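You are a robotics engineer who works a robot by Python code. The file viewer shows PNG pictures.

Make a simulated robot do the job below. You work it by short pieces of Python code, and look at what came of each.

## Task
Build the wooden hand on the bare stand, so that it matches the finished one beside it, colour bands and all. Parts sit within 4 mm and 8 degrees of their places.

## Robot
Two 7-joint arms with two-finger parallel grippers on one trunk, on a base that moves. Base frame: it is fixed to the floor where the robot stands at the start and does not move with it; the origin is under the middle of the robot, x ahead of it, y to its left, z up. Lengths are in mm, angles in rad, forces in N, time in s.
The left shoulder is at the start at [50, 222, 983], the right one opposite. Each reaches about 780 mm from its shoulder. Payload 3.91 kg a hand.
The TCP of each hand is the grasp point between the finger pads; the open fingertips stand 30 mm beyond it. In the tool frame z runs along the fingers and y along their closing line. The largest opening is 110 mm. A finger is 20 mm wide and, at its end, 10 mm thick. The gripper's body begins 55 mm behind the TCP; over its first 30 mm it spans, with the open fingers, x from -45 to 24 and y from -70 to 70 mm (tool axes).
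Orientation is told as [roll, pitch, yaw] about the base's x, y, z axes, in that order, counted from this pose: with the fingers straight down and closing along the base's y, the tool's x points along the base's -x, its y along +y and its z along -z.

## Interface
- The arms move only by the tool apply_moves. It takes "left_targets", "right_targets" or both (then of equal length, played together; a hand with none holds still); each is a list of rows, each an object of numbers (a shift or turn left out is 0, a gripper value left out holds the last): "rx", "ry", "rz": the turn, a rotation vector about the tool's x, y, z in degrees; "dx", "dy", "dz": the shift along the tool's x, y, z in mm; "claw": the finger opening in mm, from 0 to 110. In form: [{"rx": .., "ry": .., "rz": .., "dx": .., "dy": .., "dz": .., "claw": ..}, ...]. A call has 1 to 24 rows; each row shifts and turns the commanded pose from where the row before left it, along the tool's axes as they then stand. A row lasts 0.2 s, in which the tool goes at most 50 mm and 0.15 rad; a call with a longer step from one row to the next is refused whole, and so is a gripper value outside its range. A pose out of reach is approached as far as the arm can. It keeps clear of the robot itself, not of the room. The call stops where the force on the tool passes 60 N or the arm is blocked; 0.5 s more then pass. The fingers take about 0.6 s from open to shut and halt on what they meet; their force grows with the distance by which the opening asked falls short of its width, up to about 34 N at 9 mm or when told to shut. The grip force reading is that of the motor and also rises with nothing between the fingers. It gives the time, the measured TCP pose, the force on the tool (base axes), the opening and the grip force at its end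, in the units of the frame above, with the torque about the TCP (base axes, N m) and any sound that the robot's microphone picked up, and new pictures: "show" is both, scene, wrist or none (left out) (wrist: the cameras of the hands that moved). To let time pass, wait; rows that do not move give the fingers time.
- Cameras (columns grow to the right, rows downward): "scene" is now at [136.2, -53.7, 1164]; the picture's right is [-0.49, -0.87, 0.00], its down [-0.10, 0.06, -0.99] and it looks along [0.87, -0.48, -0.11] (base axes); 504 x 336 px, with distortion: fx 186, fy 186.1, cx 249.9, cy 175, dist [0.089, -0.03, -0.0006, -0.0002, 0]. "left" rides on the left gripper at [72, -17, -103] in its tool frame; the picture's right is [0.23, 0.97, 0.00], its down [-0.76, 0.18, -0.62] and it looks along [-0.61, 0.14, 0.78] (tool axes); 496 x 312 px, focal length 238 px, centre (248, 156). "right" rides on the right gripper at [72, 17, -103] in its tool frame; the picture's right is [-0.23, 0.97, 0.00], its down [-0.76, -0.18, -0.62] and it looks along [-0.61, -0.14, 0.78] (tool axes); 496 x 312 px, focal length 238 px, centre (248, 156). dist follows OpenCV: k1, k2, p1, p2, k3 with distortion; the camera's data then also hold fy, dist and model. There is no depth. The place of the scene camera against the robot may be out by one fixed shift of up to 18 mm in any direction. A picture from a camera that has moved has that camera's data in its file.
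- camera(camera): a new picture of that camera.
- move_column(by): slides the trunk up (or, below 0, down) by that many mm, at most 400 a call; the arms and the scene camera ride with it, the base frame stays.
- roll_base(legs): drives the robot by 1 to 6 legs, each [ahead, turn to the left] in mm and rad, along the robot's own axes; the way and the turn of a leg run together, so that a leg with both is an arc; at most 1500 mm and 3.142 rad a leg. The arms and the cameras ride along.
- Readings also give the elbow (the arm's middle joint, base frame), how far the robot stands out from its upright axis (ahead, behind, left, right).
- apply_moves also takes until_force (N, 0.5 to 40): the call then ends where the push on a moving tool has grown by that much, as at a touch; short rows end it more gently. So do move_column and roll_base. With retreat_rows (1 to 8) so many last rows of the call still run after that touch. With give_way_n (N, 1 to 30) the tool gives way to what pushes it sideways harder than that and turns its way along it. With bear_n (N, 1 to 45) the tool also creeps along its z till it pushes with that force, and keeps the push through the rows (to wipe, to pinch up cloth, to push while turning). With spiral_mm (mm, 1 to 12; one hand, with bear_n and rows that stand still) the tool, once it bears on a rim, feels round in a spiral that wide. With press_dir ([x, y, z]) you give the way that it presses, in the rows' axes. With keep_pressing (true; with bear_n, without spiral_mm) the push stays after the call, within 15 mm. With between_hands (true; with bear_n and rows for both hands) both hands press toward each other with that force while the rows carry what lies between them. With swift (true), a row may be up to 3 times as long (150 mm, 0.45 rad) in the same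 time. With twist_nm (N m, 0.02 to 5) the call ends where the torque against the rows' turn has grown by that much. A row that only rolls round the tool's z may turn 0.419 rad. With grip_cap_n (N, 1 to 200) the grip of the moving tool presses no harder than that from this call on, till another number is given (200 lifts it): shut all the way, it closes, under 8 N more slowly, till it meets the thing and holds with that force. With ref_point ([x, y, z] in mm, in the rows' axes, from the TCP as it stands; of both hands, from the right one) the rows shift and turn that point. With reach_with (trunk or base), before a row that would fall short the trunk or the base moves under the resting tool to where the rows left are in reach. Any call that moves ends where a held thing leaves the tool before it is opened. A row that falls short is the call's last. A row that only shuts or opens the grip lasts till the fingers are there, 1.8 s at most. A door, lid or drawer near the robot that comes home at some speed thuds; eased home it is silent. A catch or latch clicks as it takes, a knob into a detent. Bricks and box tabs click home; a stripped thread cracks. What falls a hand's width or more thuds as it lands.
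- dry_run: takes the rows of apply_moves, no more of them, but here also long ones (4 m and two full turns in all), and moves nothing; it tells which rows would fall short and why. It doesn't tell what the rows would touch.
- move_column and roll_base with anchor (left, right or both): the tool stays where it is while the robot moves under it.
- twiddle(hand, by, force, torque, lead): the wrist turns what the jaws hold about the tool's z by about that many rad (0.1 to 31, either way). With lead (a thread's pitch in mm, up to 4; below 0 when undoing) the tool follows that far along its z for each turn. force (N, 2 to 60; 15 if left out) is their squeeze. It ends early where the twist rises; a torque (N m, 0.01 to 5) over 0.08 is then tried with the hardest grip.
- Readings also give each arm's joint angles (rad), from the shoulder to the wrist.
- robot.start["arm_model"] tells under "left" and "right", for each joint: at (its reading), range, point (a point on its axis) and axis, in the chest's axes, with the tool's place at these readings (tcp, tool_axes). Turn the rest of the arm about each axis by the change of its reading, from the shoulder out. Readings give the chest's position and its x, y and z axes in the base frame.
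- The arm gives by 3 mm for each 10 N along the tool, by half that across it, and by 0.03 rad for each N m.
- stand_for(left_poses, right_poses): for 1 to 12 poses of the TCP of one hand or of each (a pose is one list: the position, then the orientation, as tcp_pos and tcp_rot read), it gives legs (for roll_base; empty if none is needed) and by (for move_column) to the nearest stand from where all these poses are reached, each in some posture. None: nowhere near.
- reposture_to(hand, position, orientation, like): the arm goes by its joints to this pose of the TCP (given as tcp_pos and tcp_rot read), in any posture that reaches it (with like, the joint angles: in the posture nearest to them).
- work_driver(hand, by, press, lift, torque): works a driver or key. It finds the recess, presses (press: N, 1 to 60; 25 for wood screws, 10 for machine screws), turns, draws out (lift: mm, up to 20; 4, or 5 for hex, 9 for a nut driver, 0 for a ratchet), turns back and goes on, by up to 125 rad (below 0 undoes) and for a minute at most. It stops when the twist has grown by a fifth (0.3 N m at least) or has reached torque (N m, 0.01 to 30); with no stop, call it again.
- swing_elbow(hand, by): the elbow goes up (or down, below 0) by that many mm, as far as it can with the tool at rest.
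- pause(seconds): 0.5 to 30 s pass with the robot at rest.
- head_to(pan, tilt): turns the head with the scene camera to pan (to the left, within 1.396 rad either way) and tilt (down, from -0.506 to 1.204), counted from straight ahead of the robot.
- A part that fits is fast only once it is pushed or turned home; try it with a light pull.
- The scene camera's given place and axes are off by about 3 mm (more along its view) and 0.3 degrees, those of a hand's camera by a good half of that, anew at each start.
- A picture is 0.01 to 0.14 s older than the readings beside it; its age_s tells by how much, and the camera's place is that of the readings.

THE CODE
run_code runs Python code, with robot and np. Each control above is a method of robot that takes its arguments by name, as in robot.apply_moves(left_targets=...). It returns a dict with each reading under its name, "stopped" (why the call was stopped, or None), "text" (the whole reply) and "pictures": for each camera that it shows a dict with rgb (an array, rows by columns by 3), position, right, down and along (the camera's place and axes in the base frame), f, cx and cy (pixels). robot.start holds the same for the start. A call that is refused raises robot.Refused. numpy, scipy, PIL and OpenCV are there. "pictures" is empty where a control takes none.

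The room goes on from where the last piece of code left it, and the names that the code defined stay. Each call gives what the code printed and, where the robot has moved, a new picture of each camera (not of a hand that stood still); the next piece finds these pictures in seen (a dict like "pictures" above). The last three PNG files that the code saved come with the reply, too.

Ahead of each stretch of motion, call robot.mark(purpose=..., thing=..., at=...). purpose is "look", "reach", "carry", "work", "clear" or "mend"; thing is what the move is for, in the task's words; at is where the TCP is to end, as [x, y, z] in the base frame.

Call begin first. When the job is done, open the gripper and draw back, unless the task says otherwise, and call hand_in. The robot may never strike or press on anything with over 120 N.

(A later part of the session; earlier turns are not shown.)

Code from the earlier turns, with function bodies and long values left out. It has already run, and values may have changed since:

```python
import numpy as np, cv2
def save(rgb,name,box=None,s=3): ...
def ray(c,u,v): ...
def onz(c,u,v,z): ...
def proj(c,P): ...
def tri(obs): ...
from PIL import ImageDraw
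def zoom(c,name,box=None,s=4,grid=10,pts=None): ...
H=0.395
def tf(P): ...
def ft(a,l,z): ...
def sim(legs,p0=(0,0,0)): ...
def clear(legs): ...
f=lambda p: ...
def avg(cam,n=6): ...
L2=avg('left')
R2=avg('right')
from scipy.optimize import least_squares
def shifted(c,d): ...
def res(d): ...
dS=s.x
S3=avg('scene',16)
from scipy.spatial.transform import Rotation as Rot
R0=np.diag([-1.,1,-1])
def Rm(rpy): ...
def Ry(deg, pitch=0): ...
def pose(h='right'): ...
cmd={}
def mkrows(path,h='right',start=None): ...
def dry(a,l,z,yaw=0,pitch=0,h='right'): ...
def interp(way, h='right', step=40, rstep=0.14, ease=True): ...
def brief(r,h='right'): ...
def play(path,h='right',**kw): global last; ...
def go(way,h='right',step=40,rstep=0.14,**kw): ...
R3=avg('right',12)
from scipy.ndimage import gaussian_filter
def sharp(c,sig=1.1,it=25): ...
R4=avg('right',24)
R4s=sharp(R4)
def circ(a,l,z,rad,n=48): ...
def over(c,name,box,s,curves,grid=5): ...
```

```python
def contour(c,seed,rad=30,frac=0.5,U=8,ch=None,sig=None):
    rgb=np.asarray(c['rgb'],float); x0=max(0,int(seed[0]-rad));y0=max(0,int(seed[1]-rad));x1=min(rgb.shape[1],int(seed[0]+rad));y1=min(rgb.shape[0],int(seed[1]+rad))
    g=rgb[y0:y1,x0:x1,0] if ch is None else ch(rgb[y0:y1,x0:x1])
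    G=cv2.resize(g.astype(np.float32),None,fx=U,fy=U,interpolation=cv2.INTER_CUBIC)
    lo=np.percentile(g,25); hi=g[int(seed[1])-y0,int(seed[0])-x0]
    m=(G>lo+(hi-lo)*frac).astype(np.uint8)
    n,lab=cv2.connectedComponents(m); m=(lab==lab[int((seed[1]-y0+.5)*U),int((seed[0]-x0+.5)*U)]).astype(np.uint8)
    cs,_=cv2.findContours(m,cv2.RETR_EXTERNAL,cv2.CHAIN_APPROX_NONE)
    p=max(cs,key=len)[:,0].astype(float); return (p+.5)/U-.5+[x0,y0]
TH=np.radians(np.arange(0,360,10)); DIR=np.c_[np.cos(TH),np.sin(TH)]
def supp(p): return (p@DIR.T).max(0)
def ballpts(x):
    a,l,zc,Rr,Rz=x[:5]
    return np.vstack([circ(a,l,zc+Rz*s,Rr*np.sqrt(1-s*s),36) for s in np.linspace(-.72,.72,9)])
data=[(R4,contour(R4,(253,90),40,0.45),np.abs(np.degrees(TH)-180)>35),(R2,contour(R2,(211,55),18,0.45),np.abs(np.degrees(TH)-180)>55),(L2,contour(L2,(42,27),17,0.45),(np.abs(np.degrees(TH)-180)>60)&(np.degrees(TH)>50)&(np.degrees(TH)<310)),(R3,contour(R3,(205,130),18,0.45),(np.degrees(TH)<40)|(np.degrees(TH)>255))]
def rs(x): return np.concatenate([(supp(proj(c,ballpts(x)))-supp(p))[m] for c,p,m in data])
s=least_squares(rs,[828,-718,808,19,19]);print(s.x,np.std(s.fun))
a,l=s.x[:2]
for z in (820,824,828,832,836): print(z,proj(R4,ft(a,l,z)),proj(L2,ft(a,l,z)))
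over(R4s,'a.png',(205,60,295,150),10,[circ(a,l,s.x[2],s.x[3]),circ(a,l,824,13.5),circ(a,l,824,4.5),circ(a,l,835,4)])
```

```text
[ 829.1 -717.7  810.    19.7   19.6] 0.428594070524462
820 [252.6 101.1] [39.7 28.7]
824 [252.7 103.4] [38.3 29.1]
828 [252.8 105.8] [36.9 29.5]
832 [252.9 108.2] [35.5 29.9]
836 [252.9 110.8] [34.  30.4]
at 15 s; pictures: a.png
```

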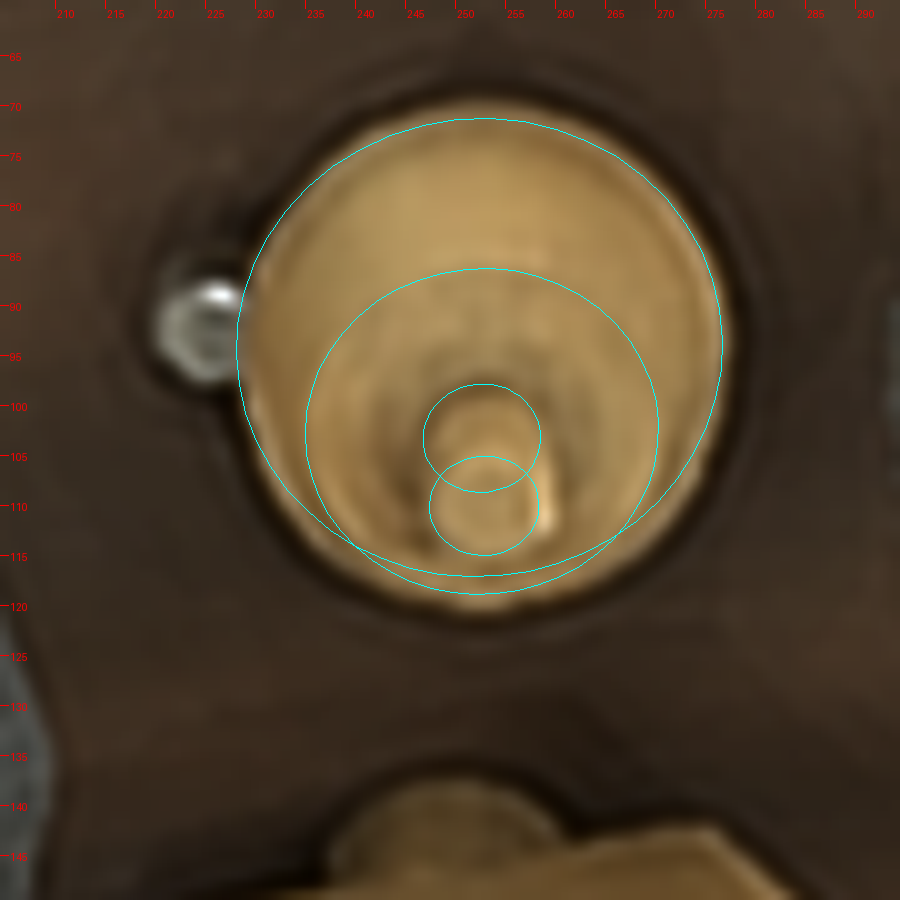

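```python
robot.mark(purpose="reach",thing="wrist ball",at=ft(829,-717.6,856).tolist())
r=go([(ft(828.6,-717,870),Ry(0),26),(ft(828.6,-717,856),Ry(0),24)],step=12)
R5=avg('right',12)
zoom(sharp(R5),'a.png',(190,50,320,170),8,5,pts=proj(R5,np.array([ft(829.1,-717.7,824),ft(829.1,-717.7,835.5)])))
```

```text
t 16.4 stop None tcp [ 827.3 -716.5  855.8] rpy [-0.   0.3 -0.1] F [0.2 0.4 0.1] T [np.float64(-0.03), np.float64(-0.03), np.float64(0.03)] w 24.1 gf 0.1
   ["right joints allow a turn about the tool's z of: [5.76, -0.175]"]
at 16 s; pictures: scene, right, a.png
```

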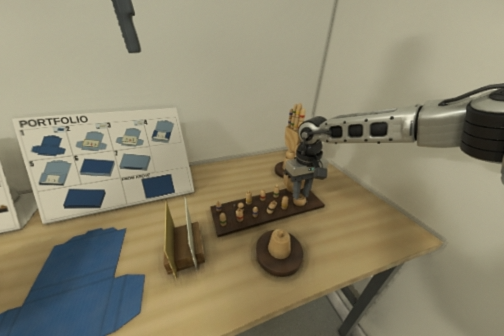

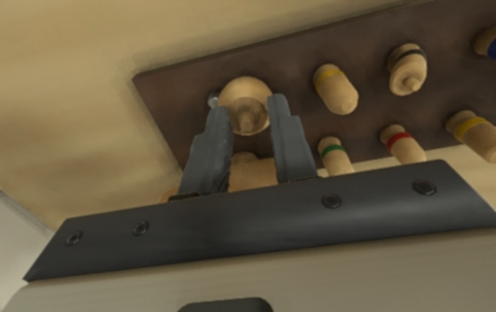

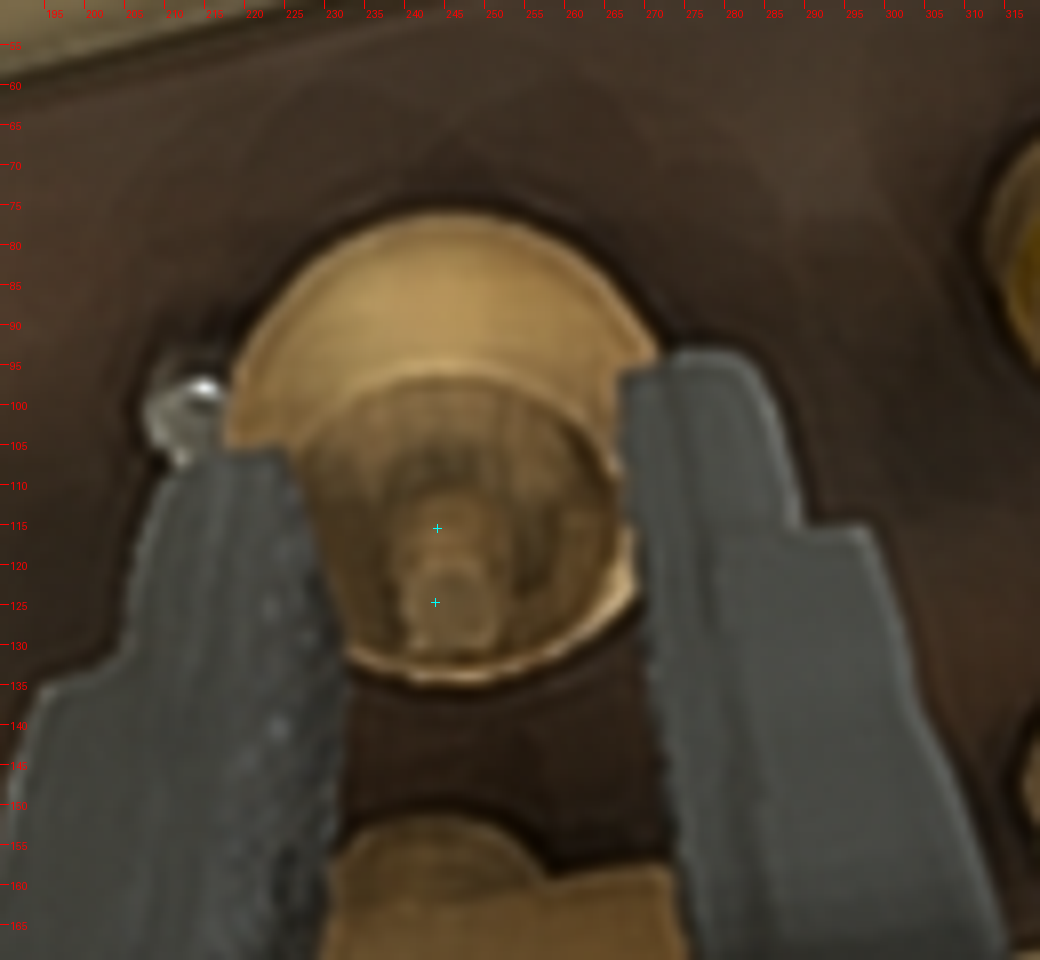

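```python
def camtool(c,p,Rc):
    return dict(c,position=Rc.T@(np.array(c['position'])-p),right=Rc.T@c['right'],down=Rc.T@c['down'],along=Rc.T@c['along'])
p,Rc=pose(); CT=camtool(R5,p,Rc); 
np.set_printoptions(precision=4);print({k:CT[k] for k in('position','right','down','along')});np.set_printoptions(precision=1)
for w,o in [(24,[(224.5,105.5),(266.5,96),(233,133)]),(56,[(200.5,110),(293.5,90),(210,136)]),(110,[(159,119),(341,80),(171.5,142.5),(341,110)])]:
    print(w,proj(CT,np.array([[10,-w/2,30],[10,w/2,30],[-10,-w/2,30],[-10,w/2,30]])).tolist(),o)
print(tf(tri([(R4,253.3,110.5),(R5,245.7,125.5),(L2,34.5,30)])[0]))
zoom(sharp(R2),'a.png',(130,70,400,200),4.5,10,pts=proj(CT,np.array([[10,-55,30],[10,55,30],[-10,-55,30],[-10,55,30],[10,-55,0],[10,55,0],[-10,-55,0],[-10,55,0]])))
```

```text
{'position': array([  70.6765,   18.259 , -103.9479]), 'right': array([-0.2272,  0.9738, -0.0004]), 'down': array([-0.7607, -0.1776, -0.6243]), 'along': array([-0.6081, -0.1416,  0.7812])}
24 [[222.3373643086225, 103.68168055664209], [260.73458186942815, 95.31759349146593], [231.14903289259055, 130.60069779718975], [266.7190728779457, 123.48627537517476]] [(224.5, 105.5), (266.5, 96), (233, 133)]
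56 [[197.71804262703867, 109.04452096830097], [287.3669136803483, 89.51625797379612], [208.2736091234882, 135.1760490715488], [291.3139796076711, 118.56700747507209]] [(200.5, 110), (293.5, 90), (210, 136)]
110 [[157.83771762728733, 117.73167414436676], [334.3155692620569, 79.28940645111668], [171.1035265159776, 142.61049866001986], [334.5192069358026, 109.92545862727582]] [(159, 119), (341, 80), (171.5, 142.5), (341, 110)]
[ 828.8 -716.9  836.1]
at 16 s; pictures: a.png
```

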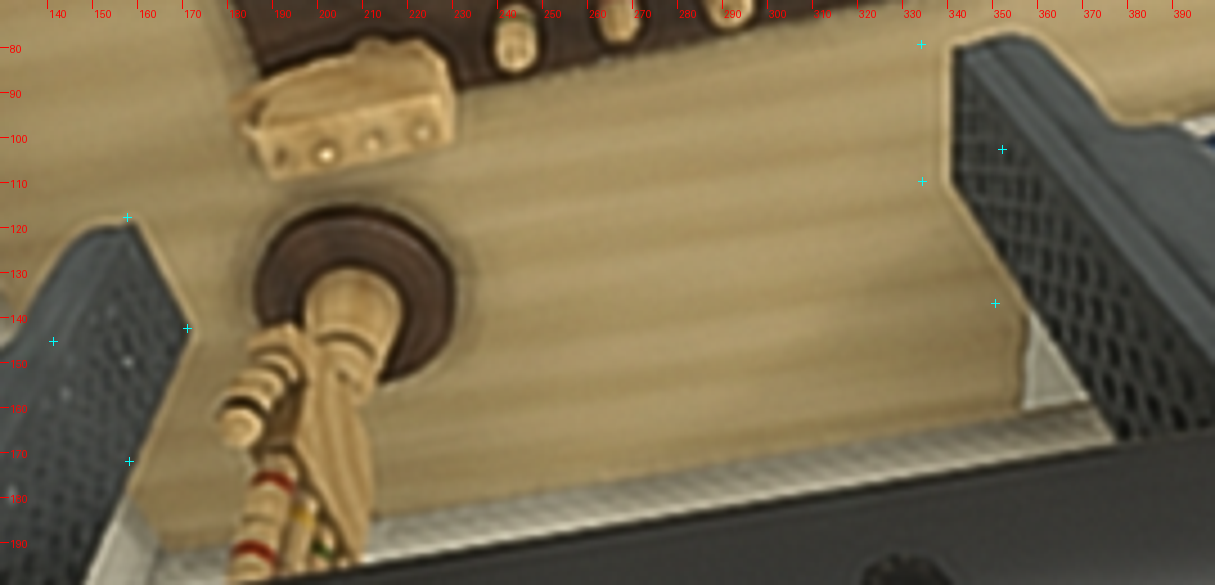

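```python
def brief(r,h='right'):
    p,Rc=pose(h); e=np.degrees(Rot.from_matrix(Rot.from_euler('z',-H).as_matrix()@Rc@R0).as_euler('xyz'))
    print('t',r['time_s'],'stop',r['stopped'],'tcp',tf(p),'rpy',e,'F',tf(r[h+'_wrist_force']),'T',[round(float(x),2) for x in tf(r[h+'_ft_torque'])],'w',r[h+'_grip_width'],'gf',r[h+'_grip_force'])
    extra=[l for l in r['text'].split('\n') if not any(l.startswith(k) for k in ('time_s','left_','right_','trunk tr','robot x','stands out','chest','head pan','right joints allow','left joints allow'))]
    if extra: print('  ',extra)
r=play([(ft(828.8,-718,855),Ry(0),14),(ft(828.8,-718,855),Ry(0),0)])
R6=avg('right',8)
zoom(sharp(R6),'a.png',(190,50,320,170),8,5)
```

```text
t 17.0 stop None tcp [ 828.9 -717.8  855. ] rpy [ 0.1  0.2 -0.1] F [0.6 0.3 1.6] T [0.01, -0.01, 0.01] w 8.5 gf 34.1
at 17 s; pictures: scene, right, a.png
```

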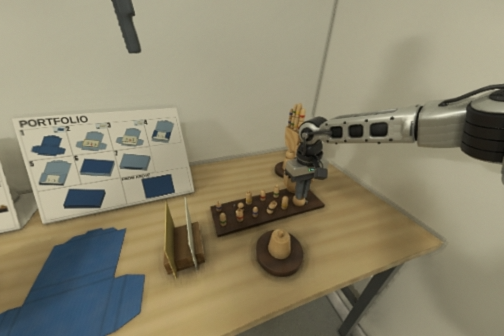

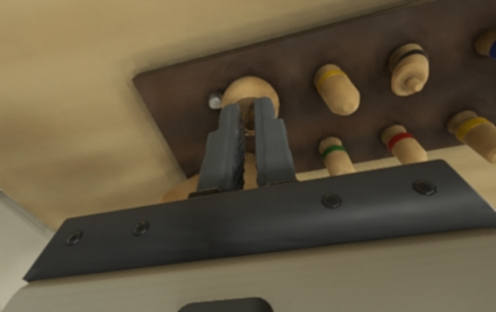

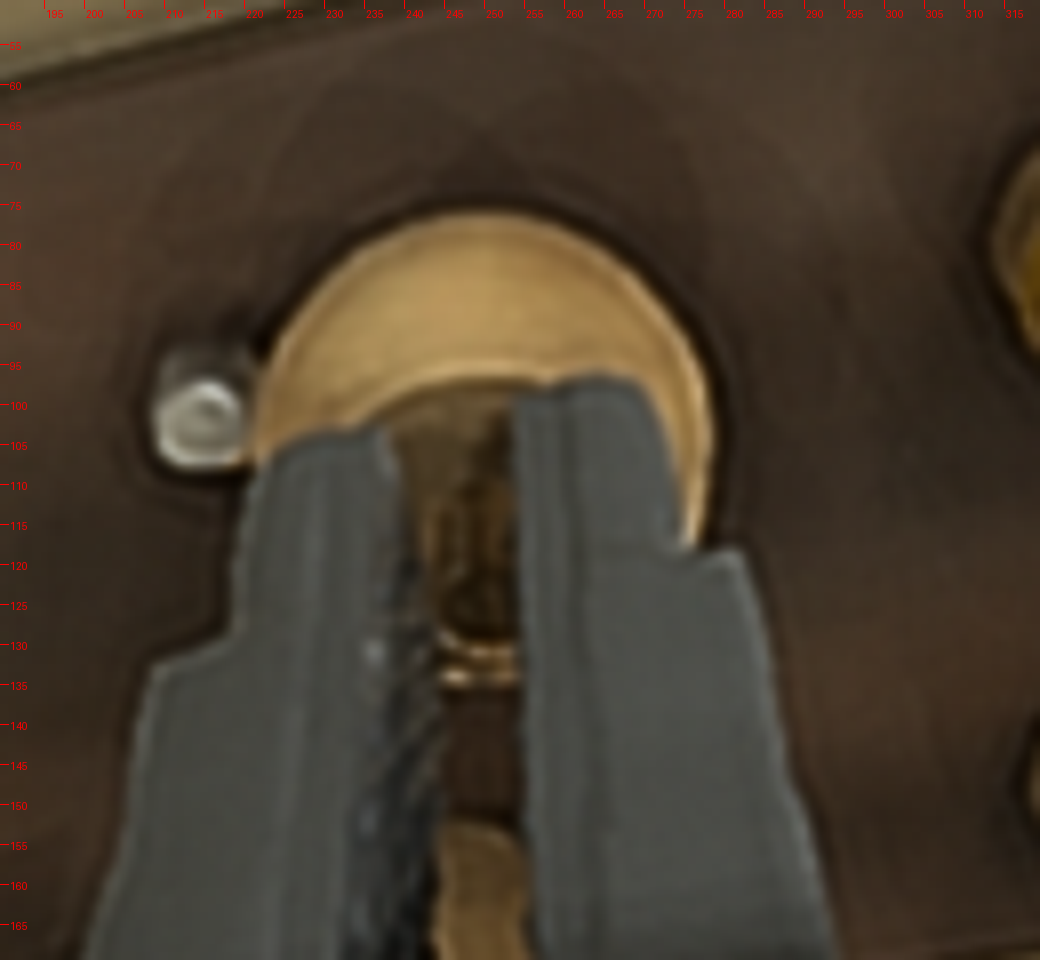

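```python
S3c=shifted(S3,ft(*dS))
P,e=tri([(R3,294,3),(S3c,281,232.5)]);print(tf(P),e)
robot.mark(purpose="carry",thing="wrist ball",at=ft(697,-587,907).tolist())
r=go([(ft(826,-716,880),Ry(0),0),(ft(800,-690,925),Ry(0),0),(ft(718,-598,938),Ry(0),0)],step=35)
R7=avg('right',12);S7=avg('scene',12)
zoom(sharp(R7),'a.png',(190,0,330,140),7,5)
zoom(sharp(S7,0.8,10),'b.png',(250,190,320,280),10,5)
```

```text
[ 694.8 -577.8  861.3] [array([-0.8, -0.7]), array([-0.3, -0.2])]
t 18.9 stop None tcp [ 718.8 -599.9  937.8] rpy [ 0.   0.2 -0.1] F [-0.3  0.4 -0.1] T [0.03, -0.01, -0.02] w 8.5 gf 34.0
at 19 s; pictures: scene, right, a.png, b.png
```

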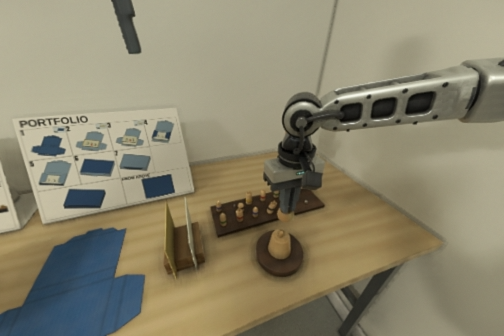

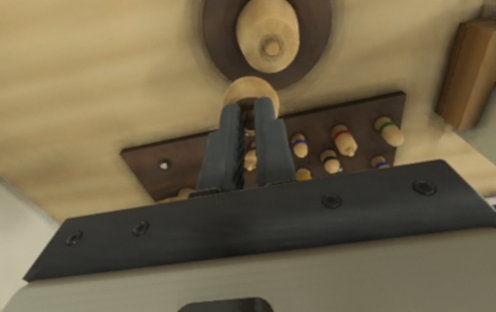

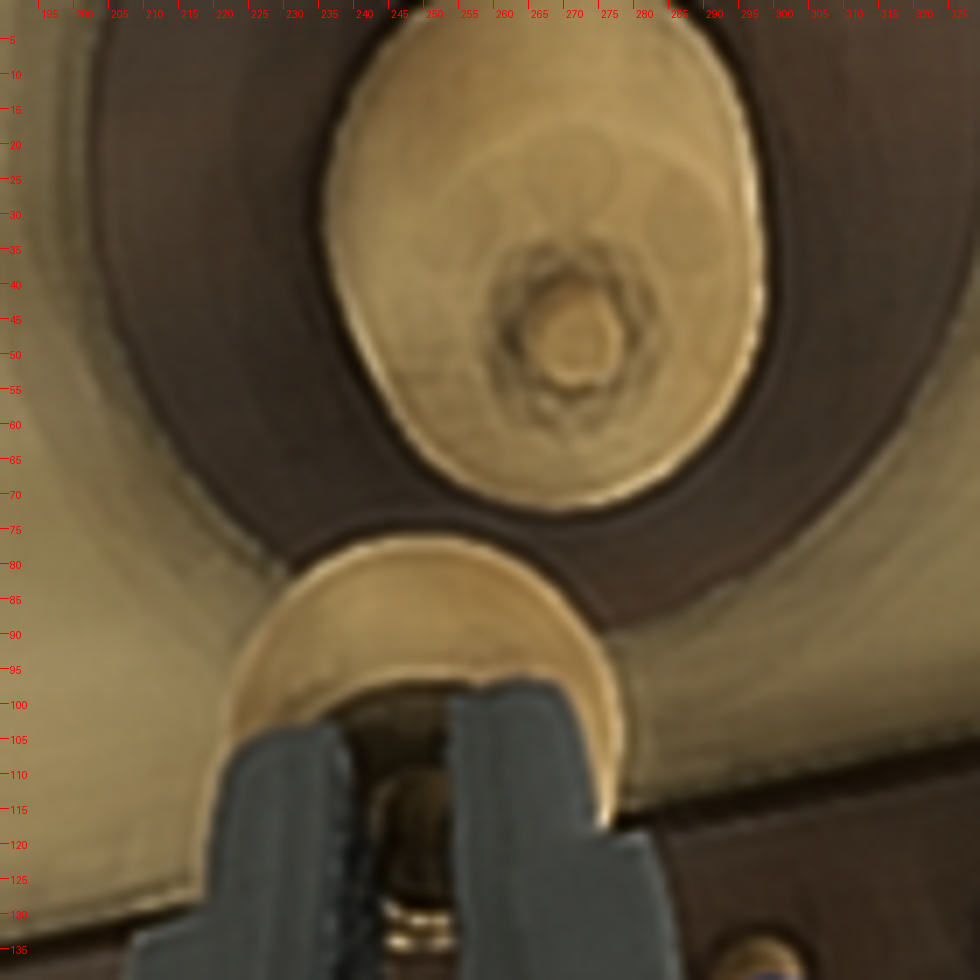

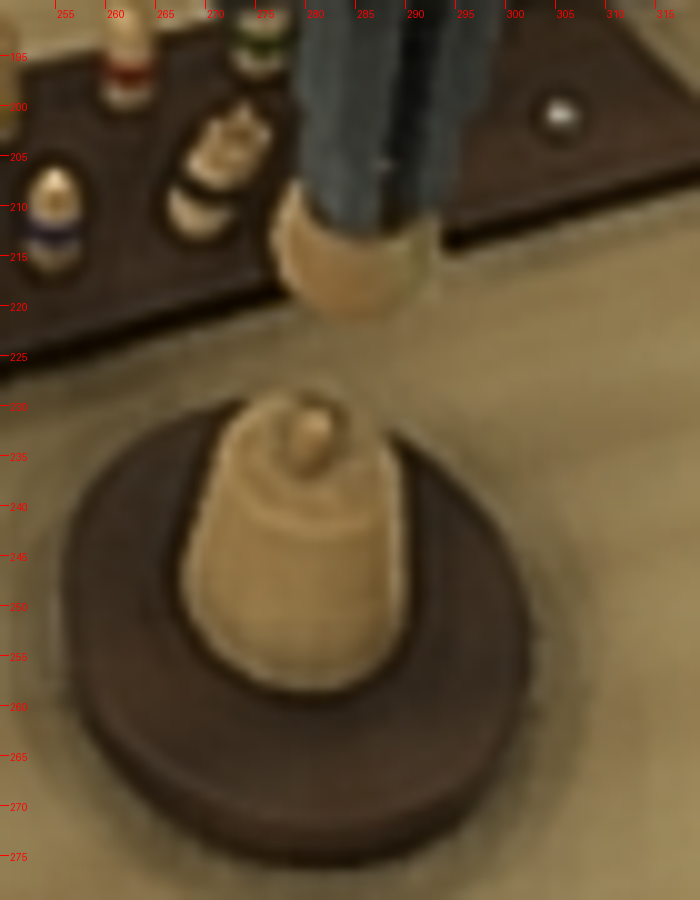

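```python
S7c=shifted(S7,ft(*dS))
print(tf(R7['position']),tf(R6['position']),tf(R5['position']))
P,e=tri([(R7,272,48.5),(R3,294,3),(S7c,280.9,231.8)]);print(tf(P),e)
P,e=tri([(R7,271,45),(S7c,280,235)]);print(tf(P),e)
for z in (850,855,860,865): print(z,tf(onz(R7,272,48.5,z)),tf(onz(R7,271,45,z-11)))
deg=np.degrees(TH)
def cone(x):
    a,l,z0,r0,z1,r1=x[:6]; return np.vstack([circ(a,l,z0,r0),circ(a,l,z1,r1)])
c7=contour(R7,(268,30),48,0.4); c3=contour(R3,(285,15),45,0.4); cs=contour(S7c,(279,248),16,0.45)
print(c7.min(0),c7.max(0),c3.min(0),c3.max(0),cs.min(0),cs.max(0))
data=[(R7,c7,(deg<215)|(deg>335)),(R3,c3,(deg>15)&(deg<165)),(S7c,cs[cs[:,1]>240],(deg>5)&(deg<185))]
def rs(x): return np.concatenate([(supp(proj(c,cone(x)))-supp(p))[m] for c,p,m in data]+[[(x[2]-798)/3]])
s=least_squares(rs,[695,-579,798,27,850,19]);print(s.x,np.std(s.fun)); X=s.x
over(sharp(R7),'a.png',(220,0,320,90),9,[circ(X[0],X[1],X[2],X[3]),circ(X[0],X[1],X[4],X[5]),circ(X[0],X[1],X[4],4.5),circ(X[0],X[1],X[4]+11,4)])
over(sharp(S7c,0.8,10),'b.png',(250,190,320,280),10,[circ(X[0],X[1],X[2],X[3]),circ(X[0],X[1],X[4],X[5]),circ(X[0],X[1],X[4]+11,4),circ(718.5,-596.6,893,19.7)])
# held ball
cb=contour(R6,(250,88),36,0.45); 
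m=(deg>205)|(deg<5)
for zc in (808,810,812):
    s=least_squares(lambda x:(supp(proj(R6,ballpts([x[0],x[1],zc,x[2],x[2]])))-supp(cb))[m],[829,-717,19.7]);print(zc,s.x,np.std(s.fun),s.x[:2]-tf(R6['position'])[:2])
```

```text
[ 647.8 -583.7 1041.1] [ 755.3 -700.9  958.7] [ 757.2 -698.1  960.1]
[ 694.9 -577.8  863.6] [array([-0.1, -0.3]), array([-0.4, -0.2]), array([-0.2, -0.1])]
[ 695.9 -577.7  850.5] [array([-0., -0.]), array([-0., -0.])]
850 [ 698.7 -577.4  850. ] [ 698.9 -577.3  839. ]
855 [ 697.4 -577.5  855. ] [ 697.6 -577.5  844. ]
860 [ 696.  -577.7  860. ] [ 696.3 -577.6  849. ]
865 [ 694.7 -577.9  865. ] [ 695.1 -577.8  854. ]
[236.8  -0.4] [299.2  72.4] [260.3  -0.4] [317.2  28.7] [267.9 231.6] [294.4 257.8]
[ 695.4 -577.6  802.6   27.1  850.4   21.2] 0.4301842021377679
808 [ 832.4 -719.5   22.8] 1.1695891615570597 [ 77.1 -18.5]
810 [ 831.4 -719.2   22.5] 1.1695891615287537 [ 76.1 -18.3]
812 [ 830.4 -719.    22.2] 1.1695891615125202 [ 75. -18.]
at 19 s; pictures: a.png, b.png
```

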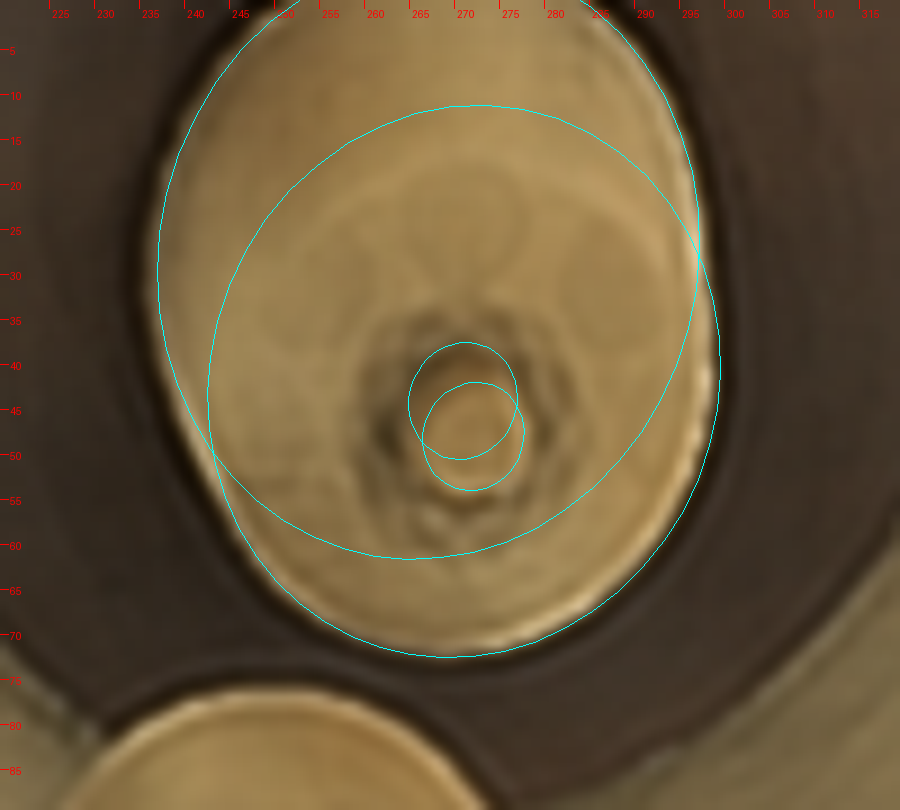

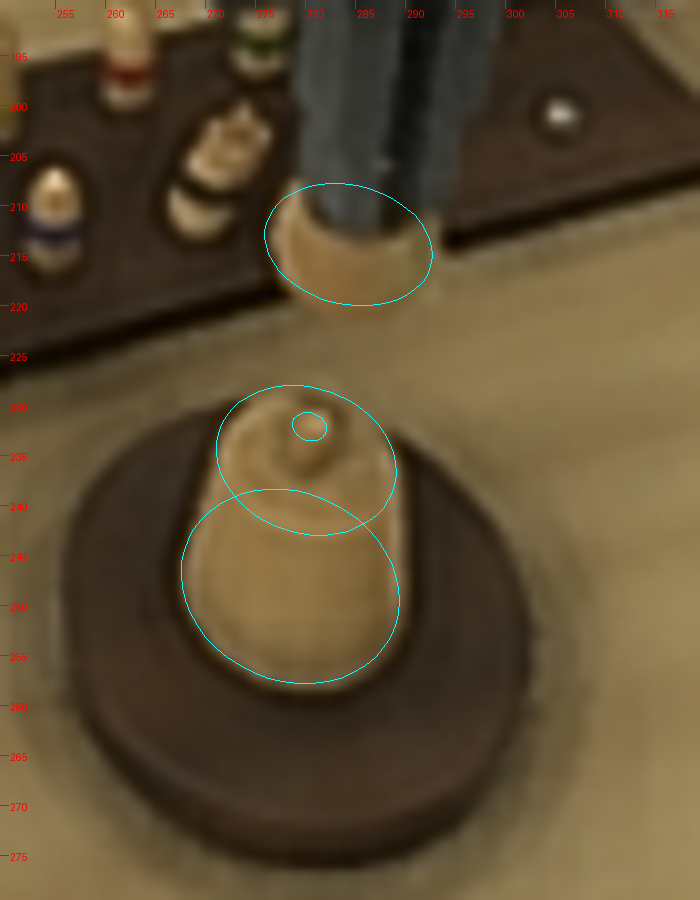

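```python
wood=lambda x:x[...,0]-x[...,2]*1.0+0.3*x[...,0]
cb=contour(R6,(250,88),36,0.45,ch=wood); print(cb.min(0),cb.max(0))
m=(deg>205)|(deg<5)
def nominal(c,cmdpose):
    # camera placed by the commanded pose
    p,Rc=cmdpose; return dict(c,position=p+Rc@np.array([72,17,-103.]),right=Rc@CT['right'],down=Rc@CT['down'],along=Rc@CT['along'])
for zc in (808,810,812):
    s=least_squares(lambda x:(supp(proj(R6,ballpts([x[0],x[1],zc,x[2],x[2]])))-supp(cb))[m],[829,-717,19.7]);print(zc,s.x,np.std(s.fun),s.x[:2]-tf(R6['position'])[:2])
c5=contour(R5,(246,88),36,0.45,ch=wood)
m5=(deg>190)&(deg<325)|((deg>70)&(deg<100))
for zc in (808,810,812):
    s=least_squares(lambda x:(supp(proj(R5,ballpts([x[0],x[1],zc,x[2],x[2]])))-supp(c5))[m5],[829,-717,19.7]);print(zc,s.x,np.std(s.fun),s.x[:2]-tf(R5['position'])[:2])
for c in (R2,R3,R4,R5,R6,R7):
    M=np.array([c['right'],c['down'],c['along']]).T; Mn=Ry(0)@np.array([CT['right'],CT['down'],CT['along']]).T
    print(np.round(tf(np.degrees(Rot.from_matrix(M@Mn.T).as_rotvec())),2).tolist())
zoom(sharp(R6),'a.png',(200,60,300,150),9,5,pts=cb[::12])
```

```text
[221.1  76.8] [278.3 115.1]
808 [ 829.6 -716.7   19.7] 0.1346416377242333 [ 74.2 -15.7]
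810 [ 828.6 -716.4   19.4] 0.13464163773450252 [ 73.2 -15.5]
812 [ 827.6 -716.2   19.1] 0.13464163771359058 [ 72.3 -15.3]
808 [ 820.8 -716.    11.5] 2.131539089638723 [ 63.7 -17.9]
810 [ 820.  -715.8   11.4] 2.1315390960646807 [ 62.8 -17.7]
812 [ 819.2 -715.6   11.2] 2.1315390909209118 [ 62.  -17.4]
[-0.04, 0.02, 0.81]
[-0.1, 0.01, -0.2]
[0.01, 0.28, -0.1]
[0.0, 0.29, -0.11]
[0.1, 0.15, -0.09]
[-0.04, 0.18, -0.21]
at 19 s; pictures: a.png
```

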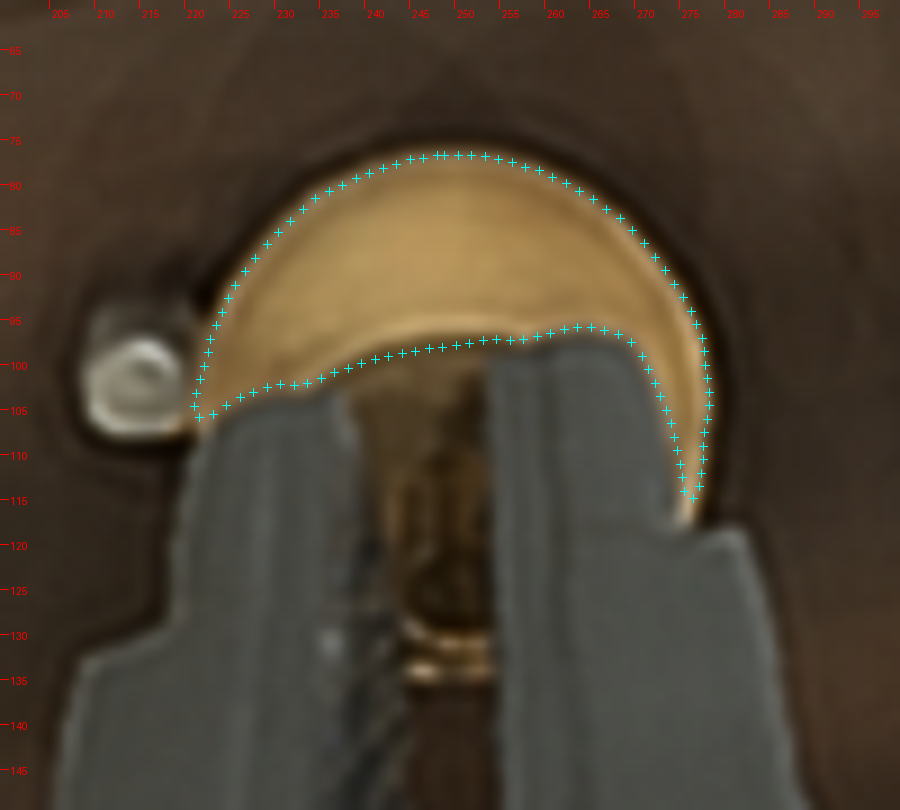

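```python
def cen(c,seed,rad=32):
    p=contour(c,seed,rad,0.45,ch=wood); M=cv2.moments(p.astype(np.float32)); return np.array([M['m10']/M['m00'],M['m01']/M['m00']])
for sd in [(338,92),(408,75)]:
    a5,a6=cen(R5,sd),cen(R6,sd); P=onz(R5,*a5,820)
    n5=nominal(R5,(ft(828.6,-717,856),Ry(0)));n6=nominal(R6,(ft(828.8,-718,855),Ry(0)))
    print(np.round(a6-a5,2).tolist(),'reported',np.round(proj(R6,P)-a5,2).tolist(),'commanded',np.round(proj(n6,onz(n5,*a5,820))-a5,2).tolist())
for i in range(3):
    q=robot.camera(camera='right'); print(tf(q['pictures']['right']['position']), [k for k in q.keys()])
print(tf(seen['right']['position']))
```

```text
[1.51, 0.44] reported [4.83, 2.15] commanded [2.15, 0.01]
[1.87, 0.34] reported [5.16, 2.19] commanded [2.78, -0.1]
[ 647.8 -583.7 1041.1] ['stopped', 'text', 'taken', 'pictures']
[ 647.8 -583.7 1041.1] ['stopped', 'text', 'taken', 'pictures']
[ 647.8 -583.7 1041.1] ['stopped', 'text', 'taken', 'pictures']
[ 647.8 -583.7 1041.1]
at 19 s; pictures: none, as the robot has not moved
```

```python
r=go([(ft(700,-583,934),Ry(0),0),(ft(693,-577,927),Ry(0),0)],step=14)
R8=avg('right',12)
def ncam(c): return nominal(c,cmd['right'])
def ncam(c):
    p,Rc=cmd['right']; return dict(c,position=p+Rc@np.array([72,17,-103.]))
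R8n=ncam(R8)
c8=contour(R8,(250,48),45,0.4,ch=wood)
zoom(sharp(R8),'a.png',(190,10,320,140),7,5,pts=c8[::12])
```

```text
t 19.9 stop None tcp [ 694.5 -577.4  926.6] rpy [-0.   0.3 -0.1] F [ 0.8 -0.2  0. ] T [-0.02, 0.01, 0.05] w 8.5 gf 33.9
at 20 s; pictures: scene, right, a.png
```

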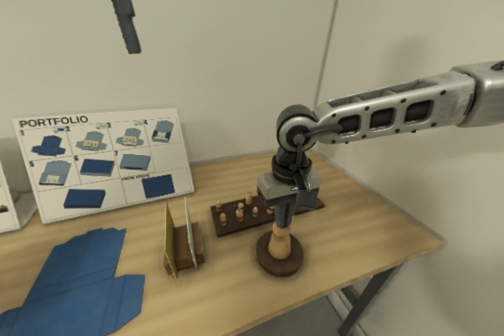

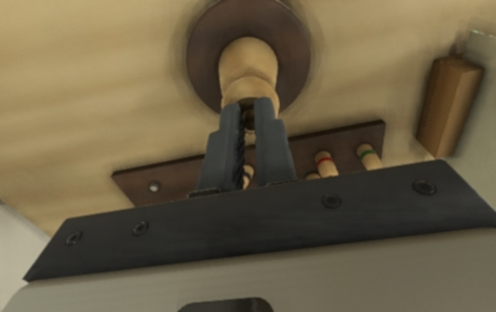

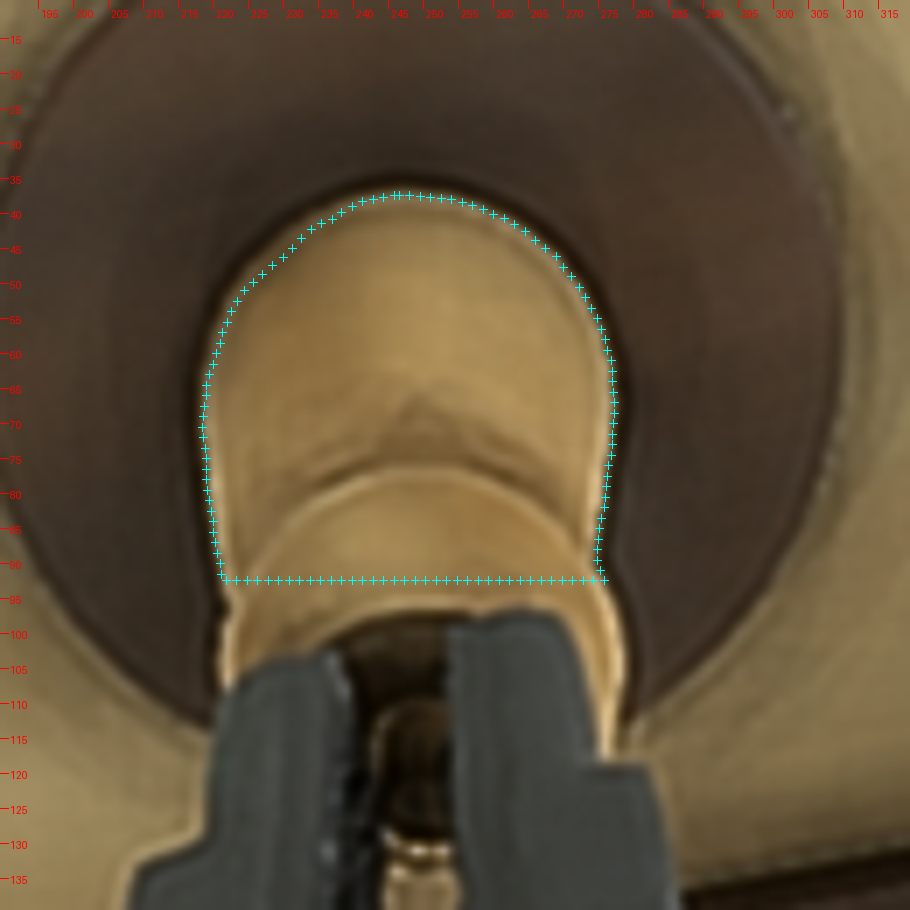

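```python
m=(deg>175)|(deg<5)
s=least_squares(lambda x:(supp(proj(R8n,circ(x[0],x[1],802.6,x[2])))-supp(c8))[m],[695,-577,27]);print(s.x,np.std(s.fun))
print('ball',tf(R8n['position'])[:2]+[73.2,-15.5], tf(R8['position'])-tf(R8n['position']))
R7n=dict(R7,position=ft(718,-598,938)+Ry(0)@np.array([72,17,-103.]))
R3n=dict(R3,position=ft(735,-625,990)+Ry(0)@np.array([72,17,-103.]))
print(tf(onz(R7n,272,48.5,862.5)),tf(onz(R3n,294,3,862.5)))
# dark base disc in R7 and R8
def disc(c,seed):
    return contour(c,seed,90,0.5,ch=lambda x:255-x[...,1])
for c in (R8n,R7n):
    g=np.asarray(c['rgb'],float)[...,1]; pts=[]
    for t in np.radians(np.arange(0,360,5)):
        rr=np.arange(45,68,0.1); q=proj(c,np.array([ft(695+x*np.cos(t),-577+x*np.sin(t),795) for x in rr]))
        if q.min()<1 or (q[:,1].max()>100 and 205<q[-1,0]<290): continue
        from scipy.ndimage import map_coordinates
        v=map_coordinates(g,[q[:,1],q[:,0]],order=1); d=np.gradient(gaussian_filter(v,4)); i=d.argmax(); pts.append((rr[i]*np.cos(t),rr[i]*np.sin(t)))
    pts=np.array(pts); s=least_squares(lambda x:np.hypot(*(pts-x[:2]).T)-x[2],[0,0,55],loss='soft_l1',f_scale=.3);print(len(pts),s.x+[695,-577,0],np.std(s.fun))
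```

```text
[ 694.9 -576.9   27.6] 0.38030536001679077
ball [ 694.2 -575.5] [0.3 0.9 0.3]
[ 693.6 -575.1  862.5] [ 694.7 -577.1  862.5]
40 [ 695.1 -577.6   60. ] 1.3298458001572233
44 [ 693.9 -575.1   59.7] 4.054570920958477
at 20 s; pictures: none, as the robot has not moved
```

```python
robot.mark(purpose="carry",thing="wrist ball",at=ft(693.6,-578.2,911).tolist())
path=[(ft(693.6,-578.2,z),Ry(0),0) for z in np.arange(925,907,-1.5)]
r=play(path,until_force=5)
zoom(sharp(avg('right',6)),'a.png',(190,10,320,140),6,5)
```

```text
t 22.7 stop stopped in row 11 (right hand): the force on the tool changed by as much as was asked; the commanded pose now lies on the row's line, as far along as the tool got tcp [ 694.2 -577.   913.6] rpy [-0.1  0.  -0.1] F [-3.   1.5  0.5] T [-0.01, 0.07, -0.03] w 8.5 gf 34.3
   ['heard: snap', "stopped in row 11 (right hand): the force on the tool changed by as much as was asked; the commanded pose now lies on the row's line, as far along as the tool got"]
at 23 s; pictures: scene, right, a.png
```

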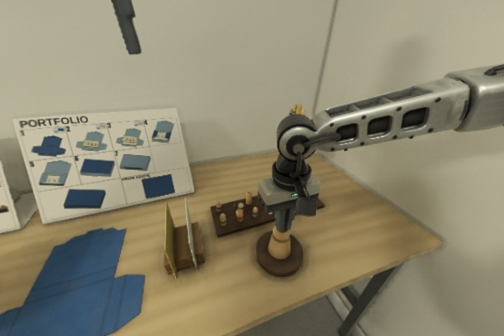

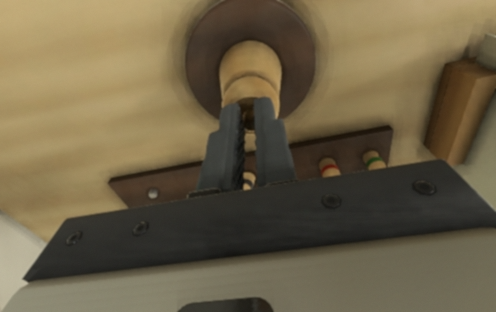

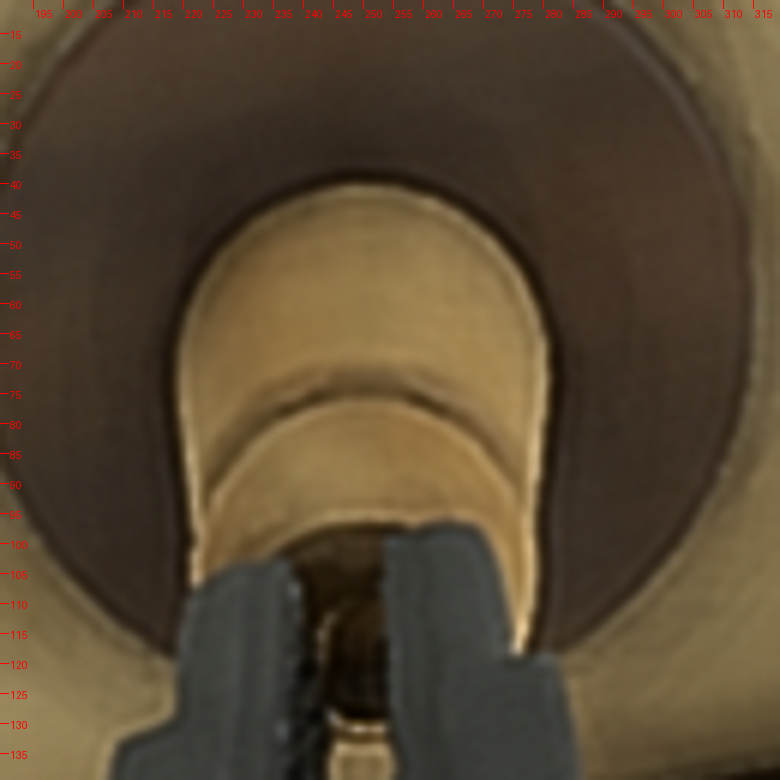

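```python
R9=avg('right',2)
zc=(tf(pose()[0])[2]+tf(R9['position'])[2]-103.3)/2; print(zc)
cmd['right']=(ft(693.6,-578.2,zc),Ry(0))
robot.mark(purpose="work",thing="wrist ball",at=ft(693.6,-578.2,zc-2).tolist())
r=play([(ft(693.2,-578,zc-1),Ry(0),0),(ft(693,-577.8,zc-2),Ry(0),0),(ft(693,-577.8,zc-2.5),Ry(0),0),(ft(693,-577.8,zc-2.5),Ry(0),0),(ft(693,-577.8,zc-2.5),Ry(0),0)])
print(tf(avg('right',1)['position']))
```

```text
912.9
t 23.8 stop None tcp [ 694.1 -576.9  913.6] rpy [-0.2 -0.2 -0.1] F [-2.3 -1.   7.2] T [-0.03, 0.04, -0.04] w 8.5 gf 33.7
[ 621.3 -559.8 1015.9]
at 24 s; pictures: scene
```

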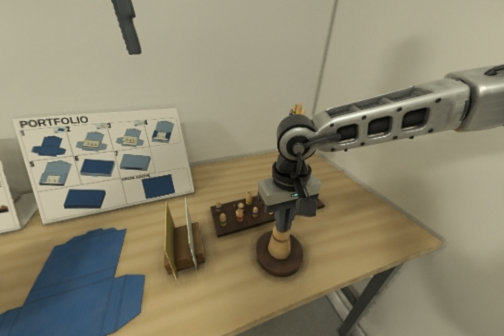

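```python
S3s=sharp(S3c,0.9,20); R2s=sharp(R2); L2s=sharp(L2,0.7,8)
P,e=tri([(R2,208,135),(L2,36.5,102),(S3c,287.5,168.5)]);print(tf(P),e)
ma,ml=tf(P)[:2]
cv=[circ(ma,ml,797,60),circ(ma,ml,802,27),circ(ma,ml,851,21),circ(ma,ml,866,19.5)]
over(R2s,'a.png',(170,105,240,205),10,cv)
over(S3s,'b.png',(268,98,318,183),12,cv)
over(L2s,'c.png',(0,70,80,160),10,cv)
```

```text
[1020.7 -786.8  799.9] [array([1. , 0.1]), array([0.3, 0.4]), array([0.8, 0.1])]
at 24 s; pictures: a.png, b.png, c.png
```

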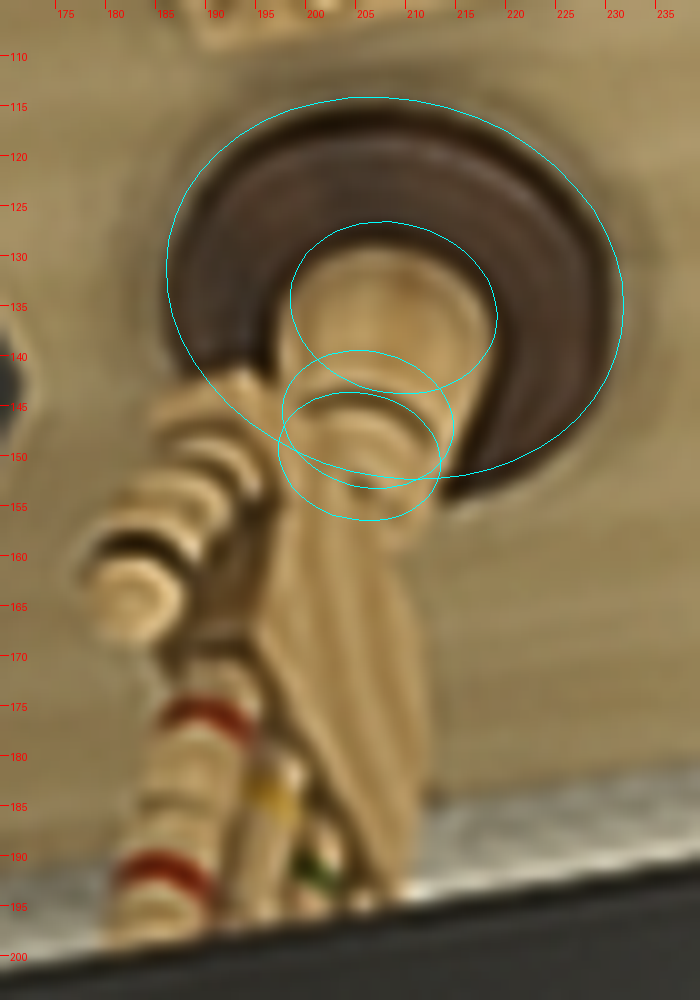

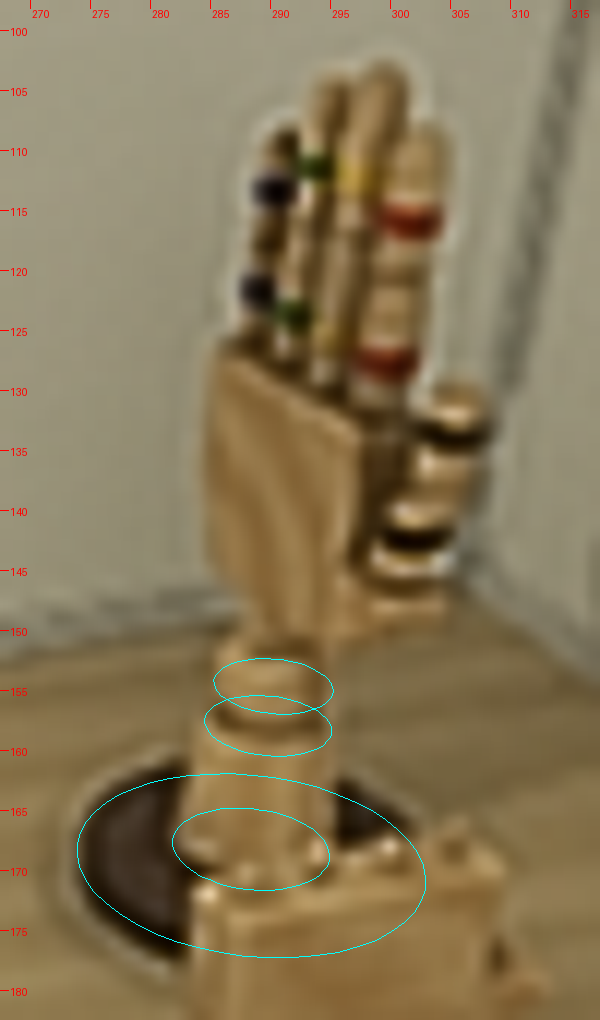

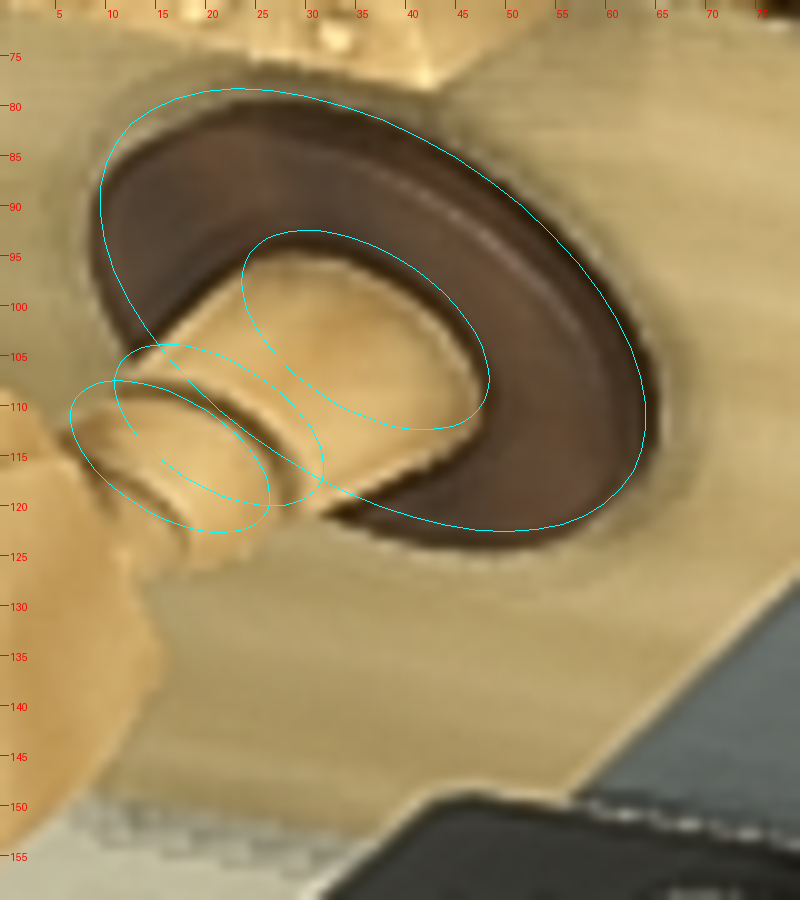

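```python
for z in (965,970):
    p1,p2=tf(onz(R2,195,167.5,z)),tf(onz(R2,209,194,z)); print('R2',p1,p2,np.degrees(np.arctan2(p2[1]-p1[1],p2[0]-p1[0])).round(1))
    p1,p2=tf(onz(S3c,297.3,133.3,z)),tf(onz(S3c,285.7,126,z)); print('S3',p1,p2,np.degrees(np.arctan2(p2[1]-p1[1],p2[0]-p1[0])).round(1))
for k,o in dict(thumb=[(S3c,305.3,131.5),(R2,182.7,164.3)],tb2=[(S3c,305,132.7),(R2,183.7,162)],tb1=[(S3c,301.7,141),(R2,189,153.5)],red1=[(S3c,299.5,127),(R2,190,178.5)],red2=[(S3c,301.7,115),(R2,185.3,194)],c1=[(S3c,297.3,133.3),(R2,195,167.5)],c2=[(S3c,285.7,126),(R2,209,194)],cone=[(S3c,288.3,167),(R2,208,137.3),(L2,35,104)]).items():
    P,e=tri(o);print(k,tf(P),e)
# tray edge direction
for c,p1,p2 in [(R3,(146,114.5),(406,56)),(R7,(122,150),(403,91.5))]:
    p1,p2=tf(onz(c,*p1,784)),tf(onz(c,*p2,784)); print(p1,p2,np.degrees(np.arctan2(p2[1]-p1[1],p2[0]-p1[0])).round(1))
```

```text
R2 [ 988.8 -783.5  965. ] [1069.2 -780.5  965. ] 2.1
S3 [ 994.8 -786.3  965. ] [1075.8 -783.2  965. ] 2.2
R2 [ 984.8 -781.1  970. ] [1064.  -778.1  970. ] 2.1
S3 [ 984.1 -779.1  970. ] [1063.5 -776.   970. ] 2.2
thumb [ 962.6 -795.   982.1] [array([0., 0.]), array([0.1, 0. ])]
tb2 [ 959.8 -792.6  979.3] [array([0., 0.]), array([0.1, 0. ])]
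tb1 [ 965.6 -790.3  946.9] [array([0.2, 0. ]), array([0.4, 0.1])]
red1 [ 996.8 -792.7  986.5] [array([0., 0.]), array([0.1, 0. ])]
red2 [ 995.3 -792.6 1028.4] [array([0., 0.]), array([0.1, 0.1])]
c1 [ 986.1 -781.1  968.9] [array([0.2, 0. ]), array([0.3, 0.1])]
c2 [1065.8 -778.2  968.8] [array([0.2, 0.1]), array([0.3, 0.1])]
cone [1023.8 -788.9  804.9] [array([0.2, 0.1]), array([ 0.4, -0. ]), array([-0.1,  0.3])]
[ 794.3 -793.4  784. ] [ 794.1 -437.3  784. ] 90.0
[ 797.1 -794.9  784. ] [ 795.9 -438.2  784. ] 90.2
at 24 s; pictures: none, as the robot has not moved
```

```python
p0=tf(cmd['right'][0])
robot.mark(purpose="clear",thing="wrist ball",at=ft(p0[0],p0[1],935).tolist())
r=play([(ft(p0[0],p0[1],p0[2]+1.5),Ry(0),26),(ft(p0[0],p0[1],p0[2]+3),Ry(0),26),(ft(p0[0],p0[1],p0[2]+14),Ry(0),30),(ft(p0[0]+3,p0[1]-2,p0[2]+32),Ry(-4),40)])
robot.mark(purpose="reach",thing="palm",at=ft(891,-726,860).tolist())
r=go([(ft(730,-600,960),Ry(-25),52),(ft(840,-680,960),Ry(-85),52),(ft(889,-718,945),Ry(-90),52)],rstep=0.145)
R10=ncam(avg('right',12));S10=avg('scene',8)
zoom(sharp(R10),'a.png',None,2.5,20)
zoom(sharp(S10,0.8,10),'b.png',(240,90,340,280),6,10)
```

```text
t 25.1 stop None tcp [ 695.9 -579.3  941.8] rpy [-0.1 -0.2 -3.8] F [-0.1 -0.1  0.2] T [-0.02, -0.03, -0.02] w 40.5 gf 0.1
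t 28.2 stop None tcp [ 889.2 -719.7  947. ] rpy [ -0.3  -0.1 -90. ] F [ 0.1 -0.2  0.8] T [-0.05, 0.01, 0.0] w 52.4 gf 0.0
at 28 s; pictures: scene, right, a.png, b.png
```

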